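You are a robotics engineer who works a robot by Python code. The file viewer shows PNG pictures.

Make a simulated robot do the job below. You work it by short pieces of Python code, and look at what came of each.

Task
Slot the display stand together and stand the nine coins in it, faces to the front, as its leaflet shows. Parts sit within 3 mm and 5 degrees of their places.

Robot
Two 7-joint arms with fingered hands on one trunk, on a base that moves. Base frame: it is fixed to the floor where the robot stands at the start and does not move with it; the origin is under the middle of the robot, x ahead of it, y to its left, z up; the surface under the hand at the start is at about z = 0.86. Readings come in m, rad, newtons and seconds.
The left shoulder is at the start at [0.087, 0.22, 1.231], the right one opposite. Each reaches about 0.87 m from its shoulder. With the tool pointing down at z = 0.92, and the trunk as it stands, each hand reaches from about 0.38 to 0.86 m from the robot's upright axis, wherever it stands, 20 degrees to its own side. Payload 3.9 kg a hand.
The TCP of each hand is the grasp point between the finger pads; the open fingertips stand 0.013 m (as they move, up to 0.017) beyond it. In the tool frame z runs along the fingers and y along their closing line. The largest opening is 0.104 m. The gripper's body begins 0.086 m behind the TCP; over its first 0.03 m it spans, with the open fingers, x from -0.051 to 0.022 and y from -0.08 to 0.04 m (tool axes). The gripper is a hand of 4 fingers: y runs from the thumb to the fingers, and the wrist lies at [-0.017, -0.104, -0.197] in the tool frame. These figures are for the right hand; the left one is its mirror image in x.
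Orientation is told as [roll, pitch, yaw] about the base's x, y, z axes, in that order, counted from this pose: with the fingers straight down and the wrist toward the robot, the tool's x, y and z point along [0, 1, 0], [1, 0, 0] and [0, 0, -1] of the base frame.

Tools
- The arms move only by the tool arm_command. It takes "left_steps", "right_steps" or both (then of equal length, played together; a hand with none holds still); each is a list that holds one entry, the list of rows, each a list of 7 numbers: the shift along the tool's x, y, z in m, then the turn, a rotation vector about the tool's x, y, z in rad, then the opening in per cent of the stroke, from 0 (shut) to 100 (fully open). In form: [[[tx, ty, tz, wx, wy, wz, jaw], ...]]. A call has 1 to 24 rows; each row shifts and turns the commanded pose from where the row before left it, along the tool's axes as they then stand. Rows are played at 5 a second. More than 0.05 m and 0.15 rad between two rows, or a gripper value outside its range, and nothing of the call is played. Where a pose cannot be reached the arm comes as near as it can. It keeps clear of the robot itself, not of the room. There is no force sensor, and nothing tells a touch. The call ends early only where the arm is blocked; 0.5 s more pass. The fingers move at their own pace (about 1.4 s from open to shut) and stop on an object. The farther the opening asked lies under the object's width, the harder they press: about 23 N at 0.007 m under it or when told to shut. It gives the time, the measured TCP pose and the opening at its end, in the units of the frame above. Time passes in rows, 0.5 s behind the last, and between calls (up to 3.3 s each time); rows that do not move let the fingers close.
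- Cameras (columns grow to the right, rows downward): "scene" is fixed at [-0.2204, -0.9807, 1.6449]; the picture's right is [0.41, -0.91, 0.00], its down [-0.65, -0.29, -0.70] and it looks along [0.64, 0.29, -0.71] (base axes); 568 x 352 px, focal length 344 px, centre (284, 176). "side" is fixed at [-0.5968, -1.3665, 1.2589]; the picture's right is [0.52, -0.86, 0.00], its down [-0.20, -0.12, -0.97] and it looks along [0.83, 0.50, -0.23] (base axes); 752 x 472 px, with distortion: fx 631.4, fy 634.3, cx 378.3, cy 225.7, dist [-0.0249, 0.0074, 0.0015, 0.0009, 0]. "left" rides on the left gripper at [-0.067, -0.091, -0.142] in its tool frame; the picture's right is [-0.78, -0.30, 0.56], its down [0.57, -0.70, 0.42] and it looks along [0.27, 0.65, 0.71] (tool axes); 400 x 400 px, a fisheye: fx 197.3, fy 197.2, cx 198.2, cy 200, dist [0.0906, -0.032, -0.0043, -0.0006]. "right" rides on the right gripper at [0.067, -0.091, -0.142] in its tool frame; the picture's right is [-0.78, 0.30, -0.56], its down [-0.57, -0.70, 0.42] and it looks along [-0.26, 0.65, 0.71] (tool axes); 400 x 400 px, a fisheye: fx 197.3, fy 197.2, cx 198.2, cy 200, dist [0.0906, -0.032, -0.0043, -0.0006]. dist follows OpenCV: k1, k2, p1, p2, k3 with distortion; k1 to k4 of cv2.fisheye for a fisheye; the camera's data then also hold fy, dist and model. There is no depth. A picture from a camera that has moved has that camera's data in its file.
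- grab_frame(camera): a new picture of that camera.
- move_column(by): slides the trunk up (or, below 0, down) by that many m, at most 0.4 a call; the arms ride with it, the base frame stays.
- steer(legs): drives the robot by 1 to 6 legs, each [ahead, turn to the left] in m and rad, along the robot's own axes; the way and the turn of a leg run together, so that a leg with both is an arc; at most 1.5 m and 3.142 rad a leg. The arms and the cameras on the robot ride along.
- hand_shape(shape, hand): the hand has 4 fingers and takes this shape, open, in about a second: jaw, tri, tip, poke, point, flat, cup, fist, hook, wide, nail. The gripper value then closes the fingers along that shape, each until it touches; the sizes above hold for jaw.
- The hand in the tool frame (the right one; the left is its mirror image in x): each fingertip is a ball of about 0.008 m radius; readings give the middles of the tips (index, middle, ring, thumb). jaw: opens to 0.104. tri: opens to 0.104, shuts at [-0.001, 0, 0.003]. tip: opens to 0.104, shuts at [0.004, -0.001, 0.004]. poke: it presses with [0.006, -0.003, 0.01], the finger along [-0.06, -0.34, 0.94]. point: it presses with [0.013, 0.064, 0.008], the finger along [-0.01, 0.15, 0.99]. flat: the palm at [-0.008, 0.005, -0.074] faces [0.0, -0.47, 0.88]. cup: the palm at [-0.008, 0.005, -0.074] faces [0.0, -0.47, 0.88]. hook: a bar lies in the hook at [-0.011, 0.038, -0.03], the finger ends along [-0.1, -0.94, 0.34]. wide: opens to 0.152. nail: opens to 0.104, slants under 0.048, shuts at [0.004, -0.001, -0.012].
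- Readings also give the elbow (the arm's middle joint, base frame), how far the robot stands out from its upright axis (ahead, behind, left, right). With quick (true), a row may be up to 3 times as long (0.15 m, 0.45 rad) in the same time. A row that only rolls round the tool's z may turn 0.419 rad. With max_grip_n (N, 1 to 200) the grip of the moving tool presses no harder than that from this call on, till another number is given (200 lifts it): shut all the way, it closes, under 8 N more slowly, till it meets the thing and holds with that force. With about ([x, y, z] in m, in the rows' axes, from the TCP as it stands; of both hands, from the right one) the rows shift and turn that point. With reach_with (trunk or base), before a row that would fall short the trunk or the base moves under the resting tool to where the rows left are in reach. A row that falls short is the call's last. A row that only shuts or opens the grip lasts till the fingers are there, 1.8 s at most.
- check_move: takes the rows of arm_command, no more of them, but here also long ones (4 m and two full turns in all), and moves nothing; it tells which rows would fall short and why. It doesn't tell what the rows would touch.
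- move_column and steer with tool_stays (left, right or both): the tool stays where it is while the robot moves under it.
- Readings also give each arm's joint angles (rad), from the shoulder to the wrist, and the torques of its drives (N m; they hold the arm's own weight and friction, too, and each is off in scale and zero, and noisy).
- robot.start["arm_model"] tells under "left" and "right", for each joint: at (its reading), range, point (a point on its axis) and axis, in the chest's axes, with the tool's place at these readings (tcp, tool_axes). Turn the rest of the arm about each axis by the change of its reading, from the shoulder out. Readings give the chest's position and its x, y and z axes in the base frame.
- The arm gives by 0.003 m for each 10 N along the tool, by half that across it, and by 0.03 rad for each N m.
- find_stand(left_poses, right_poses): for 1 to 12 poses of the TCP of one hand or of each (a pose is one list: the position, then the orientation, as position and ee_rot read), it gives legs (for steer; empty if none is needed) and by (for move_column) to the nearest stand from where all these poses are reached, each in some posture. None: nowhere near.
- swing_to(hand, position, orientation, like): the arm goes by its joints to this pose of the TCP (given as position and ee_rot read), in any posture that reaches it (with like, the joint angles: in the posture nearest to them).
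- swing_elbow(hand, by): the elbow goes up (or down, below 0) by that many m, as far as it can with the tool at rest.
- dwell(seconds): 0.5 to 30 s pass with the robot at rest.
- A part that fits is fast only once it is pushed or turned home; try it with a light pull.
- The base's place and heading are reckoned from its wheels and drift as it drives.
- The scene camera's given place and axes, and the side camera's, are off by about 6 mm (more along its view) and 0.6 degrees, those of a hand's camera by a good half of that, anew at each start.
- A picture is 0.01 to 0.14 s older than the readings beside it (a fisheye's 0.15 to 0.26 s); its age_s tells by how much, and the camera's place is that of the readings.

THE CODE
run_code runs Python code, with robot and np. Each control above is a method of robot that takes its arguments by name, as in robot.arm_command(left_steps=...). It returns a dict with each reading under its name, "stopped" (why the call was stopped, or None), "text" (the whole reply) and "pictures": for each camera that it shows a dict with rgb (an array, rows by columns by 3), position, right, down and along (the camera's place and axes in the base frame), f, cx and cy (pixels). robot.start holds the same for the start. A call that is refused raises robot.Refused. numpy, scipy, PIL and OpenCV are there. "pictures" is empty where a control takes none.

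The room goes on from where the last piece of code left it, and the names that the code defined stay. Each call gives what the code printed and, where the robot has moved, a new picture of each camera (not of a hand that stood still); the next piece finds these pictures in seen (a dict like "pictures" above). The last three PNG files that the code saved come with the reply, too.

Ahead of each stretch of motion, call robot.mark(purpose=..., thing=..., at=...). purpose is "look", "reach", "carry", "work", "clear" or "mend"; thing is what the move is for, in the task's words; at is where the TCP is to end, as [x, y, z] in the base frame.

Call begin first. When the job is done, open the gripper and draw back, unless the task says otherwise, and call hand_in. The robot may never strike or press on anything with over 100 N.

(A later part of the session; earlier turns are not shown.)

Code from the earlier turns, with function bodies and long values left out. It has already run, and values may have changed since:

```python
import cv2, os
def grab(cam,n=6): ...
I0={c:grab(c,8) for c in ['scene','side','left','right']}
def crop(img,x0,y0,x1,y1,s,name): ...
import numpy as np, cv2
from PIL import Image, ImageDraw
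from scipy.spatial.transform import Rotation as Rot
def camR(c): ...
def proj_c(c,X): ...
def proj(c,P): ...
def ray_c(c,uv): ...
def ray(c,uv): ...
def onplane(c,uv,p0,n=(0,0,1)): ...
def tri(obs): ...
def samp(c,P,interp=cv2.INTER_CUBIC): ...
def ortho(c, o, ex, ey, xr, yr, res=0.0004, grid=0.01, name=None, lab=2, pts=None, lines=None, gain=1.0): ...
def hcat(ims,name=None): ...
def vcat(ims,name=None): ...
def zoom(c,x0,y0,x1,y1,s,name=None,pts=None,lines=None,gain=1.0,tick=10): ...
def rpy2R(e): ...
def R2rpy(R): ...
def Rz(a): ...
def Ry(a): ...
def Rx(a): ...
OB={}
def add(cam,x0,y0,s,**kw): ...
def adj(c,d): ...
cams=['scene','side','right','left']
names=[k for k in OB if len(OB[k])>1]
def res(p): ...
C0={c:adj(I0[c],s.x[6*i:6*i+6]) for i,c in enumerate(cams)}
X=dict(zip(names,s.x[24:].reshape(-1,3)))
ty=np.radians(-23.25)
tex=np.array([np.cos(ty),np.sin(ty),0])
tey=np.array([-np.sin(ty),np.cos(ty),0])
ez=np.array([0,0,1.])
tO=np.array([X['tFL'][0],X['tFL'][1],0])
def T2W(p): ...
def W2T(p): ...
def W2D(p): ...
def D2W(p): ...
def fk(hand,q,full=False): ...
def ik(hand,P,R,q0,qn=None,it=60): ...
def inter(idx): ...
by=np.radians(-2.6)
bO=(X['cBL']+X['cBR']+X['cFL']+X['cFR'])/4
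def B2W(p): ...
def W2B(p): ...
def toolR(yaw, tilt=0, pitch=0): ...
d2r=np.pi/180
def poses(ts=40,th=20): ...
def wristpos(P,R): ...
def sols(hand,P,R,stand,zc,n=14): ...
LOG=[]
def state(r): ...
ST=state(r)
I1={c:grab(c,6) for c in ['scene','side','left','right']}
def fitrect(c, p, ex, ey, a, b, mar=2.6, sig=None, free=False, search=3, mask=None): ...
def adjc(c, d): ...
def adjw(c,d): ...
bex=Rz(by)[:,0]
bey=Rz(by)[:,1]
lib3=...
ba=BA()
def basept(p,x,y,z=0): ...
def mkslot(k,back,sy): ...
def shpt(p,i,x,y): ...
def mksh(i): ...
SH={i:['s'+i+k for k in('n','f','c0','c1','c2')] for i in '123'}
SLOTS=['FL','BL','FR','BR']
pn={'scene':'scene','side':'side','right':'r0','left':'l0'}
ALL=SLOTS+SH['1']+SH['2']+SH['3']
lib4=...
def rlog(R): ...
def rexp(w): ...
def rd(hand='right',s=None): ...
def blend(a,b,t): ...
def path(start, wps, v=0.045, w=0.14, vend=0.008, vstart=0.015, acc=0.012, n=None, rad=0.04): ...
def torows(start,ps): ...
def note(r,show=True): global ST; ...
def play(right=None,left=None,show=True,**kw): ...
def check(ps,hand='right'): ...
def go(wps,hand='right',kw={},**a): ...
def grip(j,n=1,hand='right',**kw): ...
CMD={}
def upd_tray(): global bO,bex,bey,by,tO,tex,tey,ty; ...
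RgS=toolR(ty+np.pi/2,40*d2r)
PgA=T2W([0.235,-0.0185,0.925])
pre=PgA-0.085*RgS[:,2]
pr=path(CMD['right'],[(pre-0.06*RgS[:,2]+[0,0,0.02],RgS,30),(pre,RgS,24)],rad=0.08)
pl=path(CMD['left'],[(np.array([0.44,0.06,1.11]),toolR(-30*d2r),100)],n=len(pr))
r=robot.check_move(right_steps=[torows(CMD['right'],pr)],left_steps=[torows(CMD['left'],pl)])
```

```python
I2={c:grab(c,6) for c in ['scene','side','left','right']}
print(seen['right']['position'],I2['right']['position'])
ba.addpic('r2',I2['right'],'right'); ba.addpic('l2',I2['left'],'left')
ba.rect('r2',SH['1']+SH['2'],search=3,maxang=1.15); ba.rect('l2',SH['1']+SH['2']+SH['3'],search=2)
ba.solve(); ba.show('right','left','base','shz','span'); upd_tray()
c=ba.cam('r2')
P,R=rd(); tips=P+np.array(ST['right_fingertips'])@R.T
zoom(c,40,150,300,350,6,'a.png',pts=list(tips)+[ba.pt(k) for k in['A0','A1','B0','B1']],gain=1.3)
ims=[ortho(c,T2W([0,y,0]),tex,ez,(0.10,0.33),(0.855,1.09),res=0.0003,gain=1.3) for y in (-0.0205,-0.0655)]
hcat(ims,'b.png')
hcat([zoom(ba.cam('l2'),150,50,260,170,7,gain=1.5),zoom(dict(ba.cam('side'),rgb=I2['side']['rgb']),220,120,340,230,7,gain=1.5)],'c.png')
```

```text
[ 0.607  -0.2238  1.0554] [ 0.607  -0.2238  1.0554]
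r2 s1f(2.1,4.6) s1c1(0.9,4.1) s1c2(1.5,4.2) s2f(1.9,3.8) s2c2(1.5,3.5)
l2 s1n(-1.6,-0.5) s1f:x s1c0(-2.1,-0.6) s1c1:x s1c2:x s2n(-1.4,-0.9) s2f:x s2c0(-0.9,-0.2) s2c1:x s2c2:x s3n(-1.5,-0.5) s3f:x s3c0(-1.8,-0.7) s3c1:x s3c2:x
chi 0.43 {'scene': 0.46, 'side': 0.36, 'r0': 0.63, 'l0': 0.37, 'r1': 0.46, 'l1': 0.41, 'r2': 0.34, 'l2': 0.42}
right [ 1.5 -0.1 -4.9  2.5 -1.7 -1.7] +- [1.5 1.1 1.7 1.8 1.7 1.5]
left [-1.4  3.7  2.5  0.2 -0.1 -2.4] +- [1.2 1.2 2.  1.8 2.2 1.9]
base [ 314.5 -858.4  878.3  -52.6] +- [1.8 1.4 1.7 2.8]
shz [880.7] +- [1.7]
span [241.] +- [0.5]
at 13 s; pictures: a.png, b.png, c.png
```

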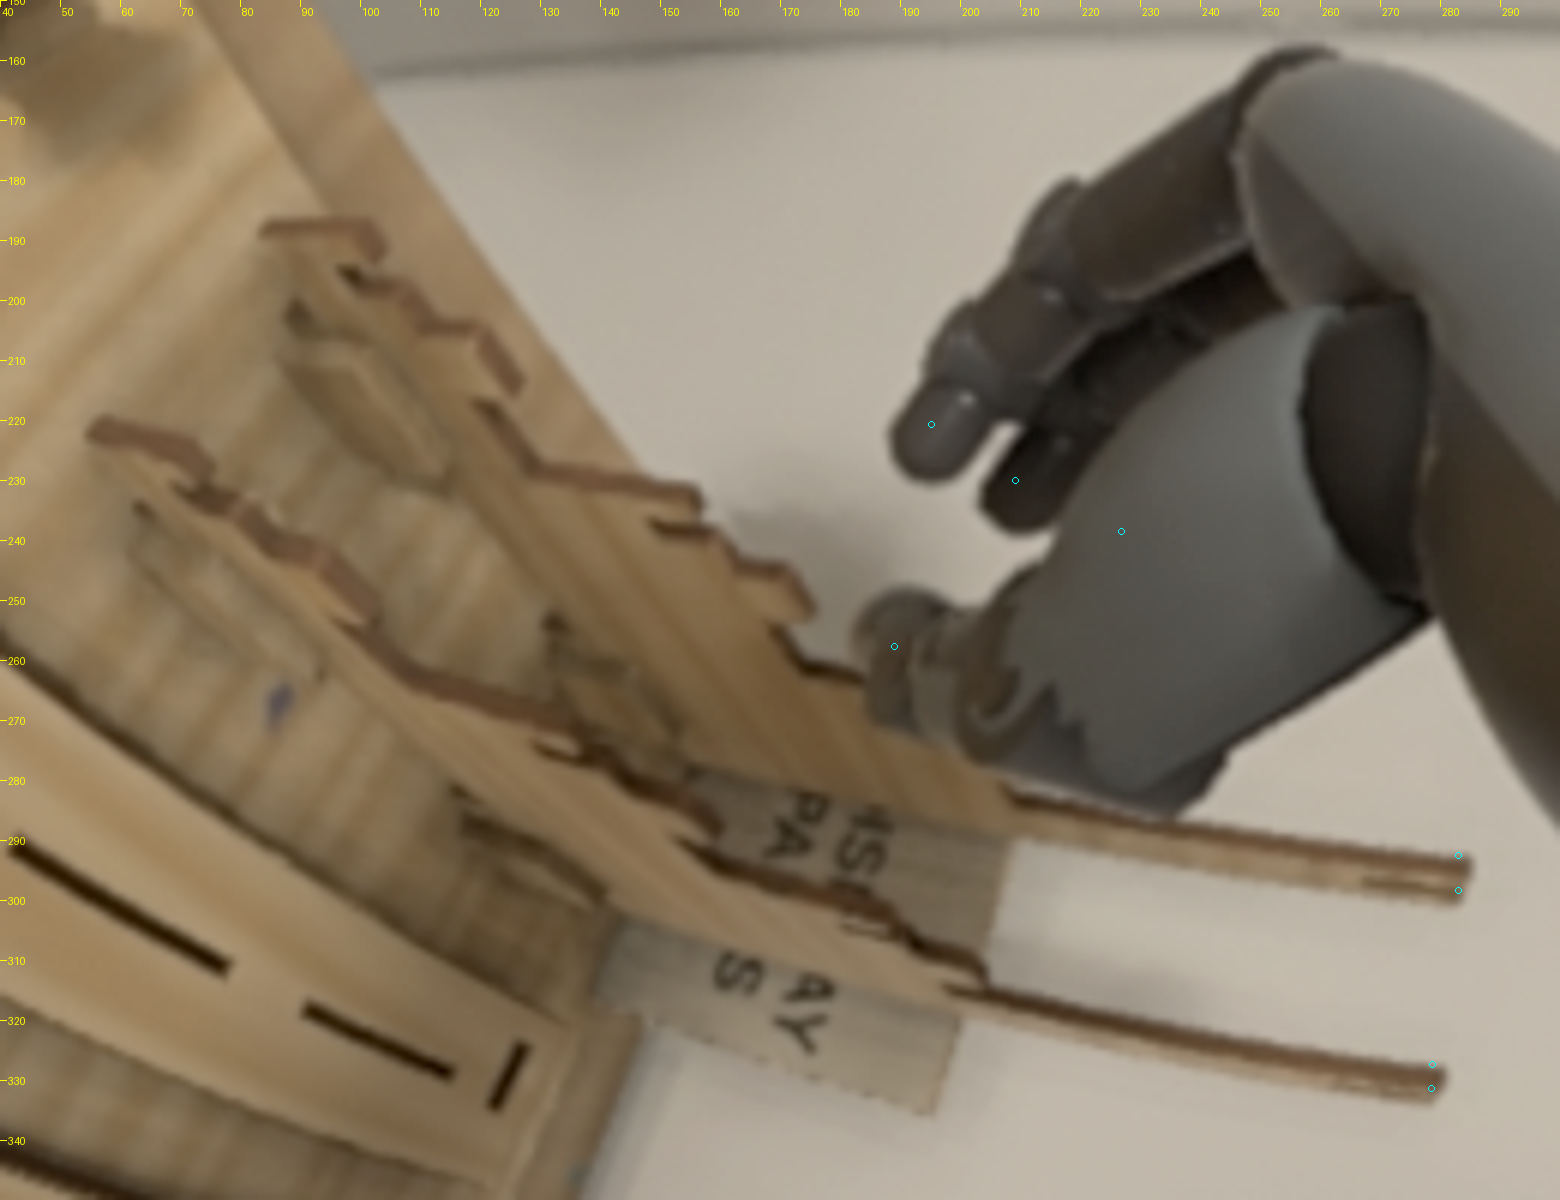

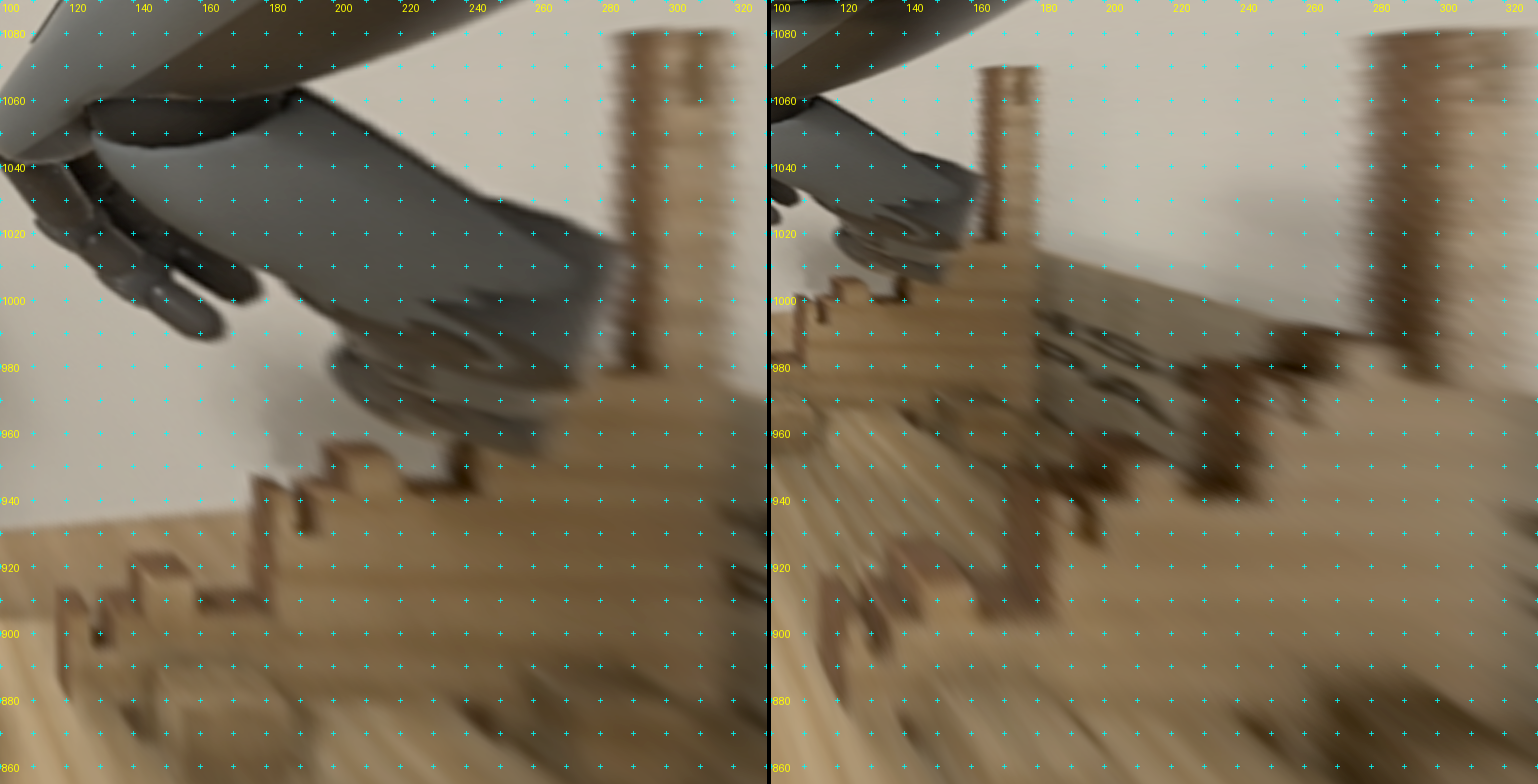

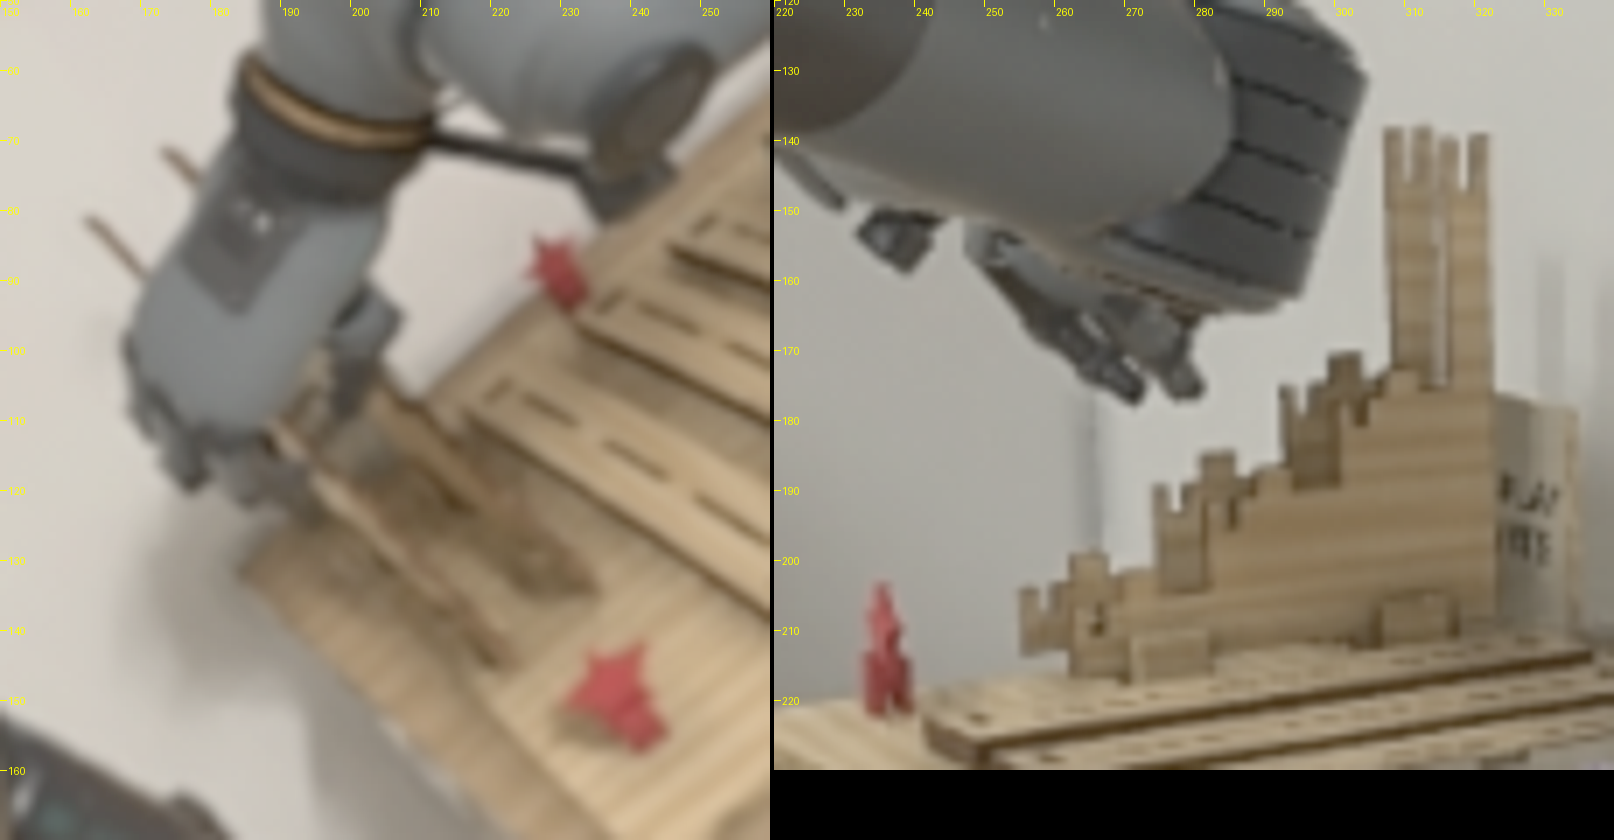

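```python
import time
print(os.cpu_count())
lib5=r'''
_RC={}
SS=4
def rays_ss(c):
    key=(c['f'],c['cx'],c['rgb'].shape)
    if key not in _RC:
        H,W=c['rgb'].shape[:2]
        U=np.stack(np.meshgrid((np.arange(W*SS)+.5)/SS,(np.arange(H*SS)+.5)/SS),-1)
        _RC[key]=np.nan_to_num(ray_c(c,U)).astype(np.float32)
    return _RC[key]
def dens(L,step=0.008):
    L=np.asarray(L,float); out=[]
    for a,b in zip(L,np.roll(L,-1,0)):
        n=max(1,int(np.ceil(np.linalg.norm(b-a)/step))); out.append(a+(b-a)*(np.arange(n)/n)[:,None])
    return np.concatenate(out)
def area2(L): L=np.asarray(L); return (L[:,0]*np.roll(L[:,1],-1)-L[:,1]*np.roll(L[:,0],-1)).sum()
def part(loops,t,o,R,lab,act=True):
    # plate of thickness t; loops in its x,y; R columns: x, y, normal; lab=(face,edge,edge facing up)
    L=[np.array(l,float) for l in loops]
    L=[l if (area2(l)>0)==(i==0) else l[::-1] for i,l in enumerate(L)]
    return dict(loops=L,t=t,o=np.array(o,float),R=np.array(R,float),lab=lab,act=act)
def faces(c,pt):
    Rc=camR(c); o=Rc.T@(pt['o']-c['position']); R=Rc.T@pt['R']; t=pt['t']; e=-R.T@o; F=[]
    if abs(e[2])>t/2:
        s=np.sign(e[2]); F.append(([o+np.c_[dens(l),np.full(len(dens(l)),s*t/2)]@R.T for l in pt['loops']],R[:,2],pt['lab'][0]))
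    for l in pt['loops']:
        for a,b in zip(l,np.roll(l,-1,0)):
            d=b-a; ln=np.linalg.norm(d)
            if ln<1e-7: continue
            n=np.array([d[1],-d[0]])/ln
            if n@(e[:2]-a)<=0: continue
            q=dens([[*a,-t/2],[*b,-t/2],[*b,t/2],[*a,t/2]]); up=(pt['R'][:,:2]@n)[2]>0.5
            F.append(([o+q@R.T],R[:,:2]@n,pt['lab'][2] if up else pt['lab'][1]))
    return F
def raster(c,parts,roi,base=None):
    x0,y0,x1,y1=roi; D=rays_ss(c)[y0*SS:y1*SS,x0*SS:x1*SS]; H,W=D.shape[:2]
    if base is None: Z=np.full((H,W),9,np.float32); Lb=np.zeros((H,W),np.uint8); A=np.zeros((H,W),np.uint8)
    else: Z,Lb,A=[b.copy() for b in base]
    for pt in parts:
        for loops,n,lab in faces(c,pt):
            if c.get('model')!='fisheye' and min(l[:,2].min() for l in loops)<0.02: continue
            uv=[(proj_c(c,l)-[x0,y0])*SS-.5 for l in loops]
            a0,b0=np.maximum(np.floor(uv[0].min(0)).astype(int)-1,0); a1,b1=np.minimum(np.ceil(uv[0].max(0)).astype(int)+2,[W,H])
            if a1<=a0 or b1<=b0: continue
            m=scan([u-[a0,b0] for u in uv],b1-b0,a1-a0)
            ii,jj=np.nonzero(m)
            if len(ii)==0: continue
            ii+=b0; jj+=a0
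            z=(loops[0][0]@n)/(D[ii,jj]@n.astype(np.float32)+1e-12); k=(z<Z[ii,jj])&(z>0); ii=ii[k]; jj=jj[k]
            Z[ii,jj]=z[k]; Lb[ii,jj]=lab; A[ii,jj]=pt['act']
    return Z,Lb,A
def scan(loops,H,W):
    P=np.concatenate(loops); Q=np.concatenate([np.roll(l,-1,0) for l in loops])
    lo=np.clip(np.ceil(np.minimum(P[:,1],Q[:,1])),0,H).astype(int); hi=np.clip(np.ceil(np.maximum(P[:,1],Q[:,1])),0,H).astype(int)
    n=hi-lo; e=np.repeat(np.arange(len(P)),n); y=np.arange(n.sum())-np.repeat(np.cumsum(n)-n,n)+lo[e]
    x=P[e,0]+(y-P[e,1])*(Q[e,0]-P[e,0])/(Q[e,1]-P[e,1]); xi=np.clip(np.ceil(x),0,W).astype(int)
    T=np.bincount(y*(W+1)+xi,minlength=H*(W+1)).astype(np.uint8).reshape(H,W+1)
    return np.bitwise_xor.accumulate(T&1,axis=1)[:,:W]
def blur_of(c): return 0.72 if c.get('model')=='fisheye' else (0.5 if c.get('model')=='radial' else 0.3)
def cover(c,Lb,labs):
    H,W=Lb.shape; s=blur_of(c)
    return np.stack([cv2.GaussianBlur(cv2.resize((Lb==k).astype(np.float32),(W//SS,H//SS),interpolation=cv2.INTER_AREA),(0,0),s) for k in labs],-1)
def handmask(c,grow=2):
    # the robot's own grey hand, joined to the picture's right-hand side
    a=c['rgb'].astype(float); mx=a.max(-1); mn=a.min(-1)
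    m=((mx-mn<0.2*mx+4)&(mx<128)&(a[...,1]-a[...,0]<5)).astype(np.uint8)
    m=cv2.morphologyEx(m,cv2.MORPH_OPEN,np.ones((4,4),np.uint8)); m=cv2.morphologyEx(m,cv2.MORPH_CLOSE,np.ones((9,9),np.uint8))
    n,l,st,_=cv2.connectedComponentsWithStats(m); m=np.isin(l,[i for i in range(1,n) if st[i,4]>250]).astype(np.uint8)
    return cv2.dilate(m,np.ones((2*grow+1,)*2,np.uint8))>0
def roi_of(c,parts,mar=8):
    uv=np.concatenate([proj(c,p['o']+np.c_[dens(p['loops'][0]),np.zeros(len(dens(p['loops'][0])))]@p['R'].T) for p in parts if p['act']]); H,W=c['rgb'].shape[:2]
    return tuple(int(v) for v in np.r_[np.clip(uv.min(0)-mar,0,[W-2,H-2]),np.clip(uv.max(0)+mar,2,[W,H])])
class View:
    def __init__(s,c,static=(),mask=None,w=1.0,sig=2.6,keep=None): s.c=c; s.static=list(static); s.mask=mask; s.w=w; s.sig=sig; s.keep=keep
    def prep(s,parts):
        s.roi=x0,y0,x1,y1=roi_of(s.c,parts); s.I=s.c['rgb'][y0:y1,x0:x1].astype(np.float32)
        s.base=raster(s.c,[dict(p,act=False) for p in s.static]+[p for p in parts if not p['act']],s.roi)
        Z,Lb,A=raster(s.c,[p for p in parts if p['act']],s.roi,s.base); s.labs=np.unique(Lb)
        k=np.ones((3,3),np.uint8); e=((cv2.dilate(Lb,k)!=cv2.erode(Lb,k))&(cv2.dilate(A,k)>0))
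        if s.keep is not None:
            ii,jj=np.nonzero(e); zz=cv2.erode(Z,k)[ii,jj]
            P=s.c['position']+(rays_ss(s.c)[ii+y0*SS,jj+x0*SS]*zz[:,None])@camR(s.c).T; kk=~s.keep(P); e[ii[kk],jj[kk]]=False
        e=cv2.resize(e.astype(np.float32),(x1-x0,y1-y0),interpolation=cv2.INTER_AREA)>0
        ok=np.ones(e.shape,bool) if s.mask is None else ~s.mask[y0:y1,x0:x1]
        if s.c.get('model')=='fisheye':
            yy,xx=np.mgrid[y0:y1,x0:x1]; ok&=np.hypot(xx-198,yy-200)<222
        s.sel=(cv2.dilate(e.astype(np.uint8),k)>0)&ok; s.wt=((cv2.dilate(e.astype(np.uint8),np.ones((5,5),np.uint8))>0)&ok).astype(np.float32)
    def res(s,parts,img=False):
        Z,Lb,A=raster(s.c,[p for p in parts if p['act']],s.roi,s.base); M=cover(s.c,Lb,s.labs); K=M.shape[-1]
        g=lambda a:cv2.GaussianBlur(np.ascontiguousarray(a),(0,0),s.sig).reshape(a.shape)[s.sel]
        Mw=M*s.wt[...,None]; AA=np.stack([g(Mw*M[...,k:k+1]) for k in range(K)],1); B=np.stack([g(s.I*Mw[...,k:k+1]) for k in range(K)],1)
        mean=g(s.I*s.wt[...,None])/g(s.wt)[:,None]; lam=0.0015
        C=np.linalg.solve(AA+lam*np.eye(K,dtype=np.float32),B+lam*mean[:,None,:])
        return s.I[s.sel]-np.einsum('nk,nkc->nc',M[s.sel],C)
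def fit(views,build,x0,step,prior=None,it=5,verbose=True,scale=5.,names=None):
    x=np.array(x0,float); step=np.ones(len(x))*step; x00=x.copy()
    for k in range(it):
        ps=build(x)
        for v in views: v.prep(ps)
        f=lambda x:(lambda ps:np.concatenate([v.res(ps)*v.w for v in views]))(build(x))
        r=f(x); w=np.repeat(1/(1+(r**2).mean(1)/scale**2),3); r=r.ravel()
        J=np.stack([(f(x+np.eye(len(x))[i]*step[i])-f(x-np.eye(len(x))[i]*step[i])).ravel()/2 for i in range(len(x))],1)
        n=(w*r*r).sum()/w.sum()*12
        H=J.T@(J*w[:,None])/n; b=J.T@(w*r)/n
        if prior is not None: pw=(step/np.array(prior))**2; H+=np.diag(pw); b+=pw*(x-x00)/step
        dx=-np.linalg.solve(H+1e-6*np.eye(len(x)),b)*step
        cost=lambda x:np.log1p((f(x)**2).mean(1)/scale**2).sum()*scale**2*3/n+(0 if prior is None else (((x-x00)/prior)**2).sum())
        cs=[cost(x+a*dx) for a in(0.5,1,2,3.5)]; a=(0.5,1,2,3.5)[int(np.argmin(cs))]; x=x+a*dx
        if np.abs(a*dx/step).max()<0.12: break
    sd=np.sqrt(np.diag(np.linalg.inv(H+1e-6*np.eye(len(x)))))*step
    if verbose:
        print('it',k+1,'rms',round(float((n/12)**.5),2),'n',len(r)//3)
        print('  ',' '.join('%s%.2f(%.2f)'%((names[i]+'=') if names else '',x[i]*1e3,sd[i]*1e3) for i in range(len(x))))
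    return x,sd
def overlay(c,parts,name=None,s=6,roi=None,gain=1.3,pts=None,raw=False):
    roi=roi or roi_of(c,parts,12); x0,y0,x1,y1=roi=tuple(int(v) for v in roi)
    im=zoom(c,*roi,s,gain=gain,pts=pts)
    if not raw:
        Z,Lb,A=raster(c,parts,roi); L=cv2.resize(Lb,im.size,interpolation=cv2.INTER_NEAREST)
        e=(L!=np.roll(L,1,0))|(L!=np.roll(L,1,1)); a=np.array(im); a[e]=(0.45*a[e]+0.55*np.array([0,255,255])).astype(np.uint8); im=Image.fromarray(a)
    if name: im.save(name)
    return im
def rectl(x0,y0,x1,y1): return [(x0,y0),(x1,y0),(x1,y1),(x0,y1)]
SP=dict(L=.196,p=.06,h=.035,h1=.029,nx=.0115,nw=.0055,nd=.012,tx=.0315,tw=.0165,th=.010,px=.173,H=.202,hx=.1845,hd=.023,f0=.024,f1=.063,b0=.129,b1=.178,bd=.012,t=.004)
def side_loop(s):
    L=[(0,0),(s['f0'],0),(s['f0'],-s['bd']),(s['f1'],-s['bd']),(s['f1'],0),(s['b0'],0),(s['b0'],-s['bd']),(s['b1'],-s['bd']),(s['b1'],0),(s['L'],0),(s['L'],s['H'])]
    a,b=s['hx']+s['nw']/2,s['hx']-s['nw']/2
    L+=[(a,s['H']),(a,s['H']-s['hd']),(b,s['H']-s['hd']),(b,s['H']),(s['px'],s['H']),(s['px'],s['h1']+2*s['h'])]
    for i in(2,1,0):
        x=i*s['p']; z=s['h1']+i*s['h']; a,b=x+s['tx']+s['tw']/2,x+s['tx']-s['tw']/2
        L+=[(a,z),(a,z+s['th']),(b,z+s['th']),(b,z)]; a,b=x+s['nx']+s['nw']/2,x+s['nx']-s['nw']/2
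        L+=[(a,z),(a,z-s['nd']),(b,z-s['nd']),(b,z),(x,z)]
        if i: L+=[(x,z-s['h'])]
    return L
VERT=np.array([[1,0,0],[0,0,1],[0,-1,0.]]).T
def side_part(o,R,s=None,lab=(1,2,3),act=True):
    s=s or SP; return part([side_loop(s)],s['t'],o,R@VERT,lab,act)
'''
open('lib5.py','w').write(lib5); exec(lib5)
def twosides(x):
    s=dict(SP); 
    for i,k in enumerate(fk_): s[k]=x[10+i]
    return [side_part(T2W(x[0:3]),Rz(ty+x[3])@Rx(x[4]),s,(1,2,3)),side_part(T2W(x[5:8]),Rz(ty+x[8])@Rx(x[9]),s,(4,2,3))]
fk_=[]
t0=time.time()
x=np.array([.1205,-.0185,.8775,0,0,.121,-.0635,.877,0,0])
hi=lambda P:P[:,2]>0.888
V=[View(ba.cam('r2'),mask=handmask(ba.cam('r2'),3),keep=hi),View(ba.cam('side'),keep=hi),View(ba.cam('l1'),keep=hi),View(ba.cam('r1'),keep=hi),View(ba.cam('l0'),keep=hi)]
x,sd=fit(V,twosides,x,[.0005]*3+[.004]*2+[.0005]*3+[.004]*2,it=3)
print(time.time()-t0)
overlay(V[0].c,twosides(x),'a.png'); overlay(V[1].c,twosides(x),'b.png',s=10)
```

```text
2
it 3 rms 3.59 n 11990
   119.67(0.06) -18.57(0.07) 878.48(0.07) -5.58(0.83) 0.12(0.87) 119.34(0.07) -64.46(0.05) 878.88(0.07) -1.03(0.64) 2.14(0.70)
41.520692586898804
at 13 s; pictures: a.png, b.png
```

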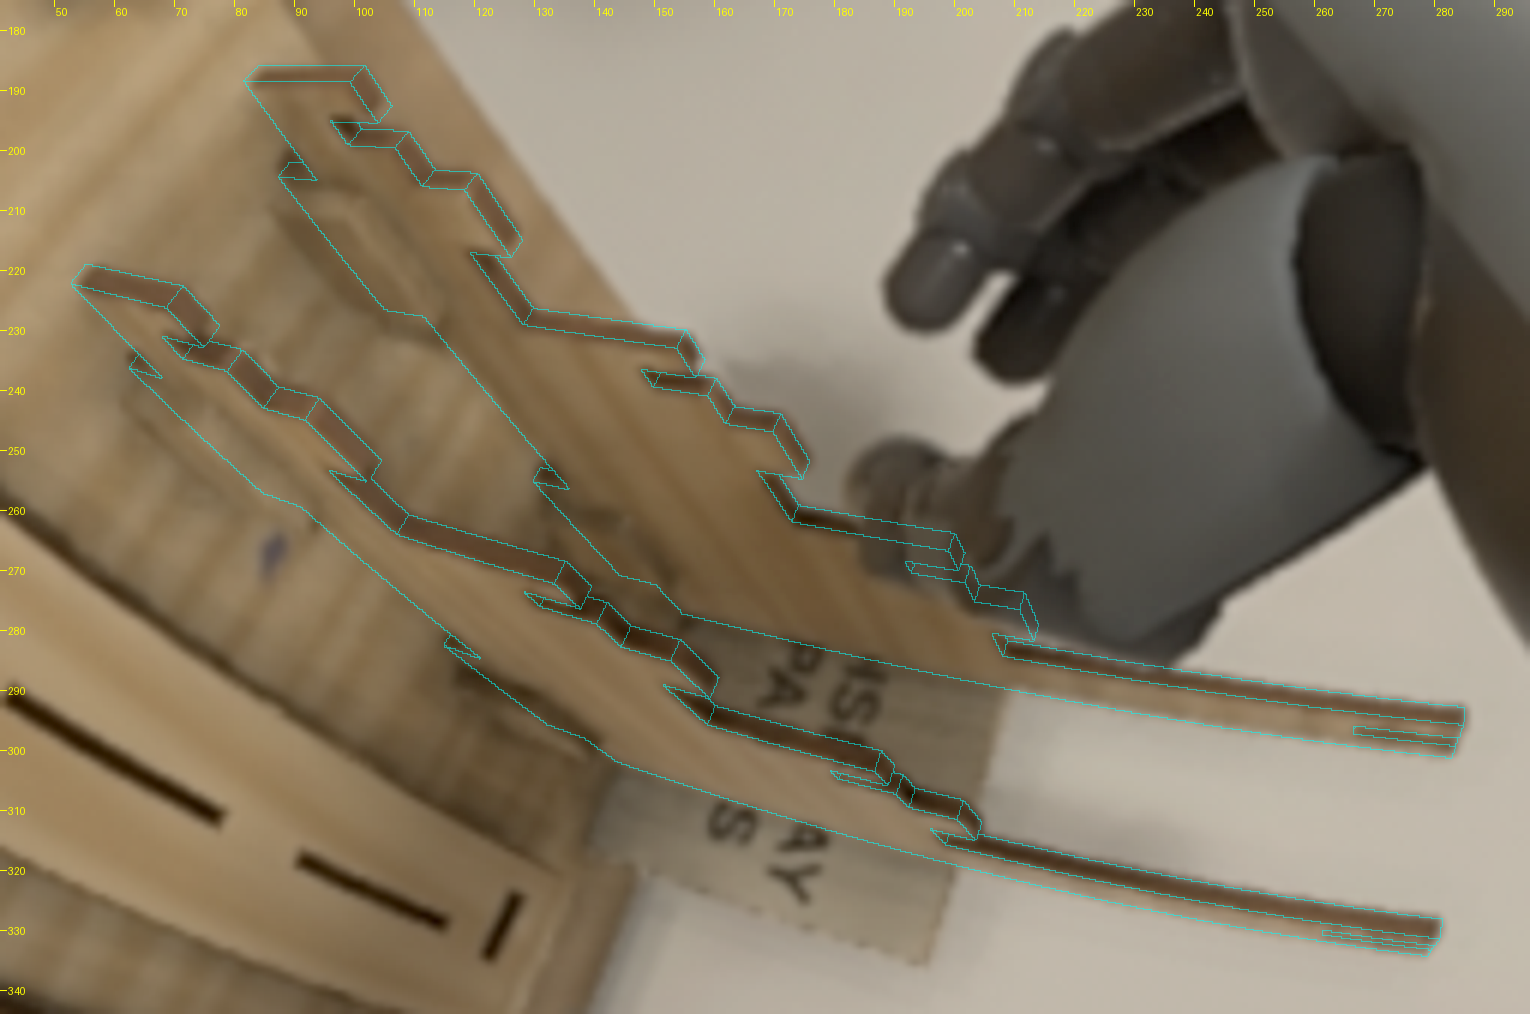

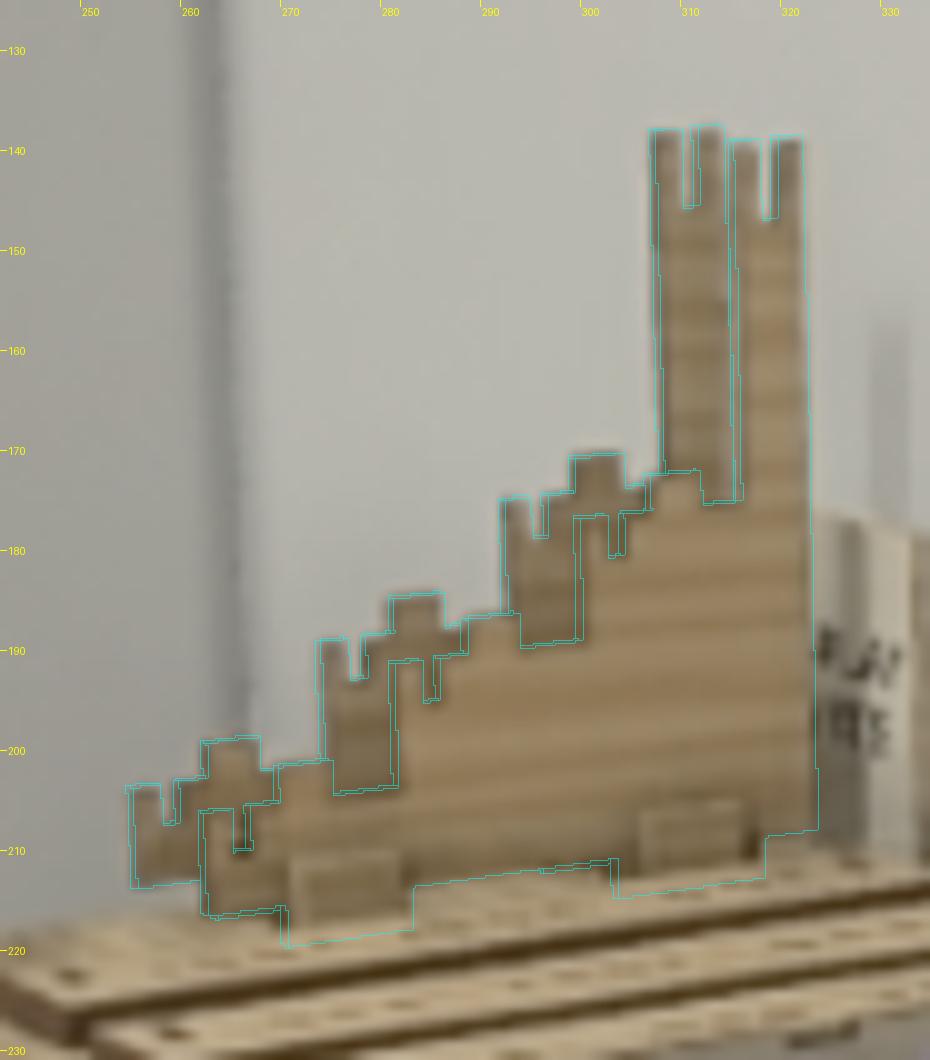

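```python
fk_=['L','p','h','nx','nw','nd','tx','tw','th','px','H','hx','hd','t']
t0=time.time()
xs,sd=fit(V[:3],twosides,np.r_[x,[SP[k] for k in fk_]],[.0005]*3+[.004]*2+[.0005]*3+[.004]*2+[.0006]*len(fk_),it=3,names=list('xyzabxyzab')+fk_)
print(time.time()-t0)
```

```text
it 3 rms 3.12 n 8948
   x=120.36(0.09) y=-18.73(0.08) z=878.27(0.10) a=-0.95(0.83) b=6.21(0.85) x=120.22(0.10) y=-64.11(0.06) z=878.39(0.11) a=-1.48(0.63) b=4.42(0.66) L=194.08(0.13) p=60.40(0.06) h=35.09(0.07) nx=9.67(0.08) nw=6.50(0.10) nd=11.84(0.18) tx=29.62(0.09) tw=15.11(0.13) th=11.13(0.09) px=172.21(0.12) H=202.45(0.13) hx=182.91(0.15) hd=22.90(0.31) t=4.50(0.03)
33.925086975097656
at 13 s; pictures: none, as the robot has not moved
```

```python
for i,k in enumerate(fk_): SP[k]=xs[10+i]
SP['t']=0.0042; SP['nw']=0.006
sideA0=xs[0:5].copy(); sideB0=xs[5:10].copy()
P,R=rd(); 
RgS=toolR(ty+np.pi/2,40*d2r); PgA=T2W([0.239,-0.0185,0.928])
offs=np.array([0.0002,0.0008,0.0])
ps=path(CMD['right'],[(PgA-offs-0.045*RgS[:,2],RgS,16),(PgA-offs,RgS,16,0.015)])
check(ps)
robot.mark(purpose='reach',thing='side panel',at=list(PgA))
play(right=ps)
```

```text
right 5 rows: every row is in reach
right fingertips at the last pose, as now bent (base frame): [[0.83, -0.2, 0.92], [0.844, -0.205, 0.933], [0.856, -0.21, 0.948], [0.82, -0.238, 0.926]]
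right t 14.9 pos [ 0.8259 -0.2207  0.9274] rpy [-0.695, -0.001, 1.161] w 0.0146 | off mm [-0.8 -0.  -0.6] mrad [ 2.2  2.5 -1.5]
   q [1.094, 0.426, -1.112, 1.007, 0.585, -0.639, -0.162] elbow [0.4077, -0.4923, 1.1199] chest 1.2222 tau [26.79, 4.48, 9.6, 2.42, -1.1, 0.76, 0.19]
   tips [[0.0087, 0.0153, 0.0041], [-0.0108, 0.0159, 0.0038], [-0.0303, 0.0174, 0.0], [0.0003, -0.0171, 0.0034]]
at 15 s; pictures: scene, right, side
```

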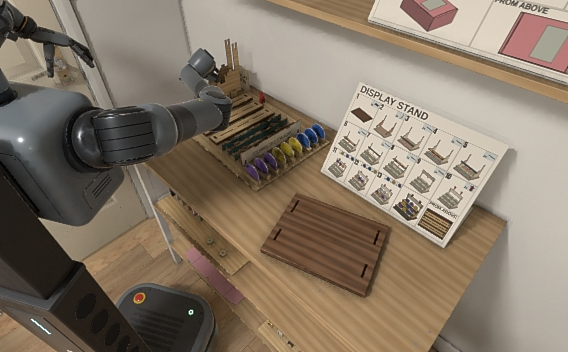

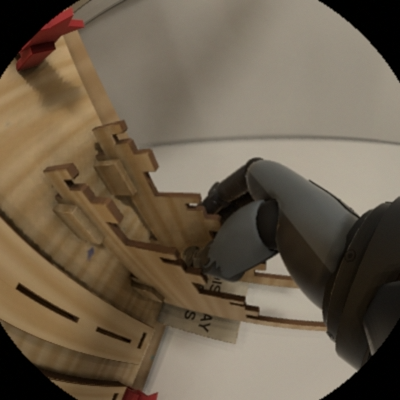

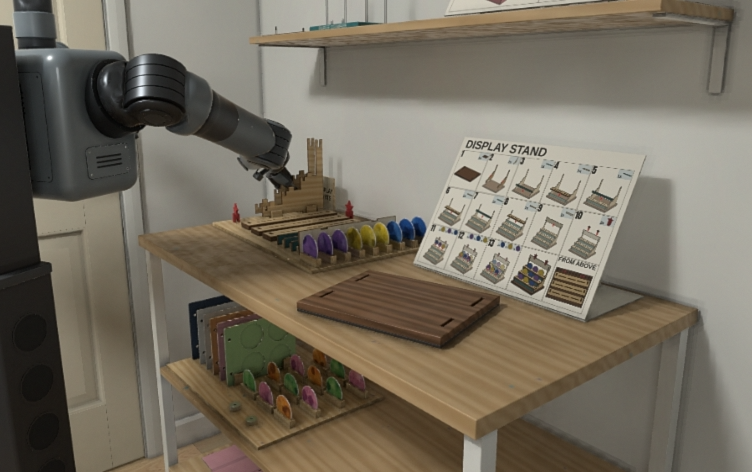

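```python
NP=[2]
def snap(cam='right',n=4):
    NP[0]+=1; nm=cam[0]+str(NP[0]); c=grab(cam,n); ba.addpic(nm,c,cam); PST[nm]=ST; return nm
PST={}
n3=snap(); ba.rect(n3,SH['1']+SH['2'],search=3,maxang=1.15); ba.solve(); ba.show('right','n_'+n3)
fk_=[]
c=ba.cam(n3); tO_old=tO.copy()
V3=[View(c,mask=handmask(c,3),keep=hi)]
x3,sd=fit(V3,twosides,xs[:10],[.0004]*3+[.003]*2+[.0004]*3+[.003]*2,it=4)
P,R=rd(); tips=P+np.array(ST['right_fingertips'])@R.T; print(W2T(P),W2T(tips))
overlay(c,twosides(x3),'a.png',s=5,pts=tips)
```

```text
r3 s1f(5.4,-1.8) s1c1(2.7,-1.6) s1c2(4.3,-1.8)
chi 0.43 {'scene': 0.46, 'side': 0.36, 'r0': 0.63, 'l0': 0.37, 'r1': 0.45, 'l1': 0.42, 'r2': 0.38, 'l2': 0.41, 'r3': 0.27}
right [ 1.1 -1.  -4.8  2.4 -1.6 -1.9] +- [1.4 1.  1.6 1.8 1.7 1.5]
n_r3 [-0.7 -0.8  0.4  1.2 -0.5  0.7] +- [0.4 0.4 0.4 1.  1.2 1.1]
it 4 rms 3.3 n 7019
   119.99(0.06) -19.13(0.09) 879.97(0.07) -1.72(0.70) 5.74(0.95) 119.81(0.05) -64.73(0.04) 879.89(0.04) -0.95(0.42) 2.78(0.53)
[ 0.2384 -0.0197  0.9274] [[ 0.2344 -0.0044  0.9187]
 [ 0.2492 -0.0038  0.9314]
 [ 0.2617 -0.0023  0.9468]
 [ 0.2403 -0.0368  0.9246]]
at 15 s; pictures: a.png
```

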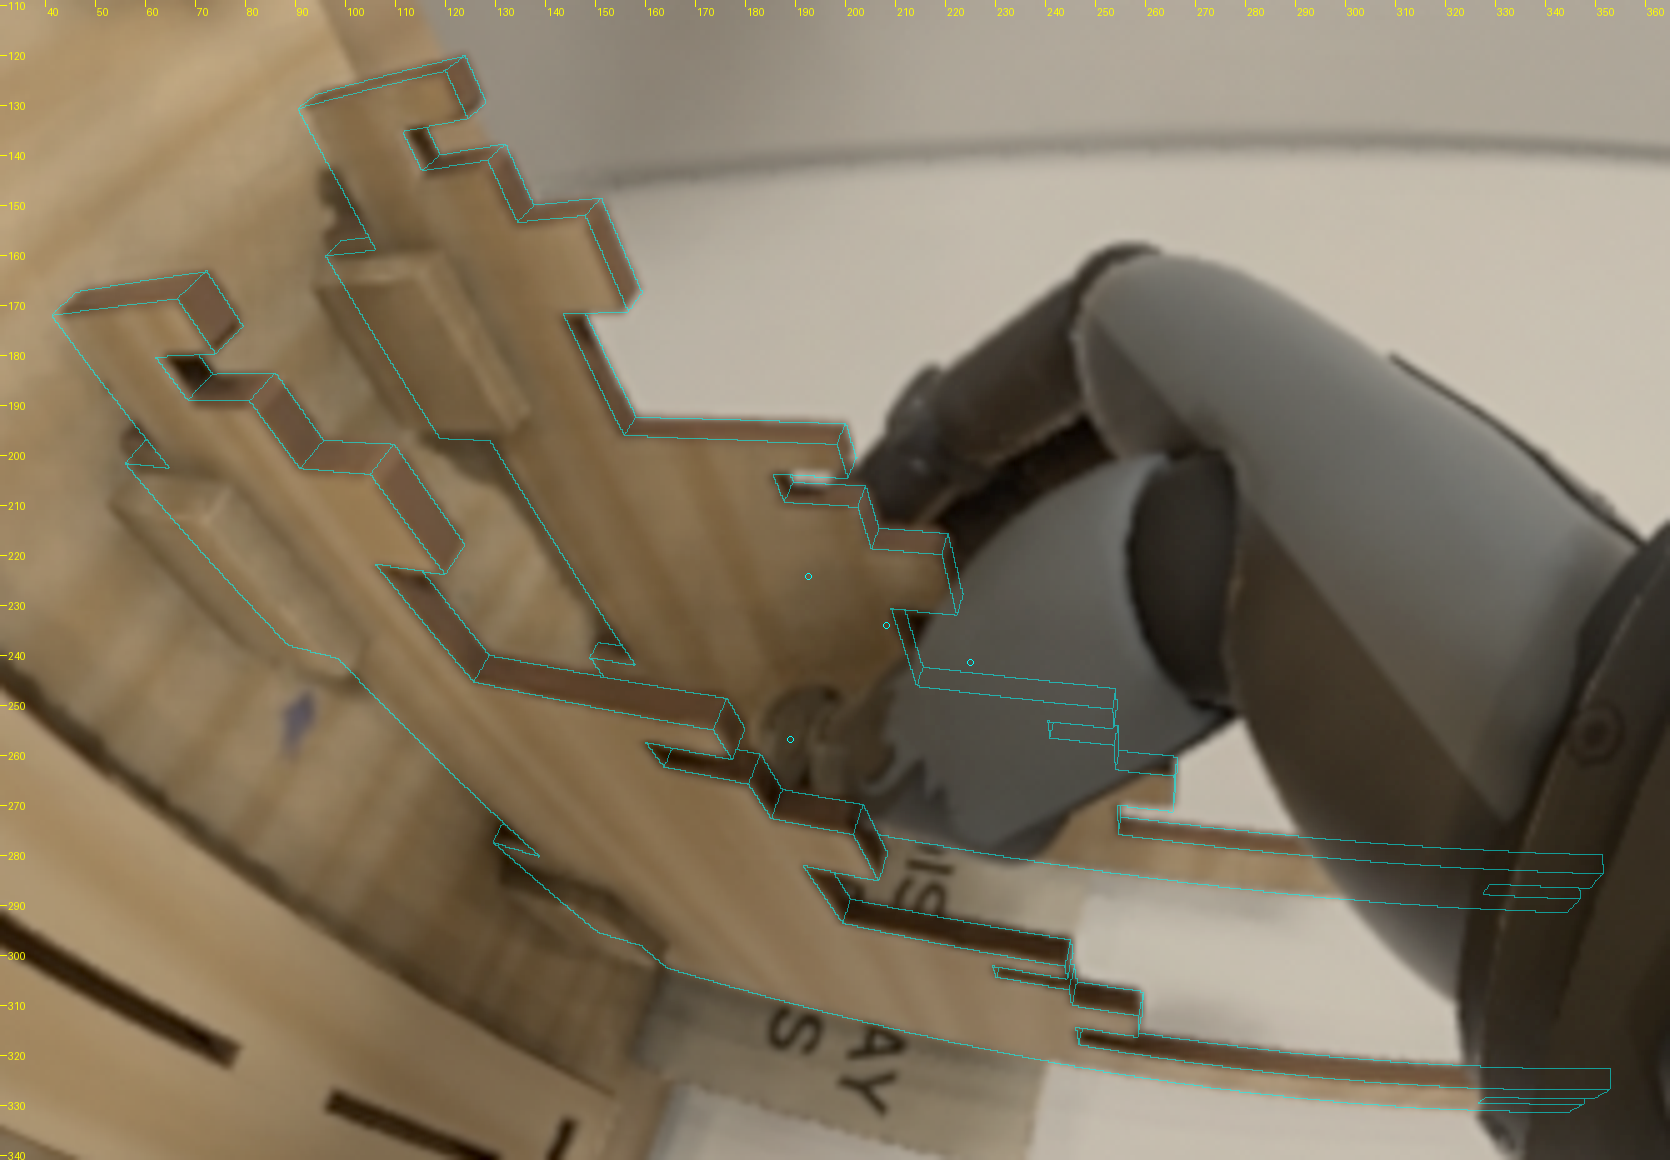

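```python
robot.mark(purpose='reach',thing='side panel',at=list(PgA))
r=grip(0)
n4=snap(); c=ba.cam(n4)
V4=[View(c,mask=handmask(c,3),keep=hi)]
x4,sd=fit(V4,twosides,x3,[.0004]*3+[.003]*2+[.0004]*3+[.003]*2,it=5)
overlay(c,twosides(x4),'a.png',s=4)
```

```text
right t 16.5 pos [ 0.8261 -0.2197  0.9279] rpy [-0.697, 0.002, 1.164] w 0.0 | off mm [-0.6  1.  -0.1] mrad [-1.4  1.8  1.5]
   q [1.098, 0.424, -1.114, 1.007, 0.59, -0.641, -0.168] elbow [0.4065, -0.4876, 1.1208] chest 1.2222 tau [28.27, 3.74, 9.68, 2.83, -0.96, 0.82, 0.21]
   tips [[0.0072, 0.0065, 0.0046], [-0.0107, 0.0074, 0.0044], [-0.0304, 0.0072, 0.0011], [-0.0016, -0.0087, 0.0032]]
it 5 rms 3.39 n 7048
   119.38(0.06) -20.49(0.10) 881.49(0.07) -1.41(0.77) 13.43(1.04) 119.32(0.05) -65.61(0.04) 881.41(0.04) 0.66(0.45) -1.73(0.58)
at 17 s; pictures: scene, right, side, a.png
```

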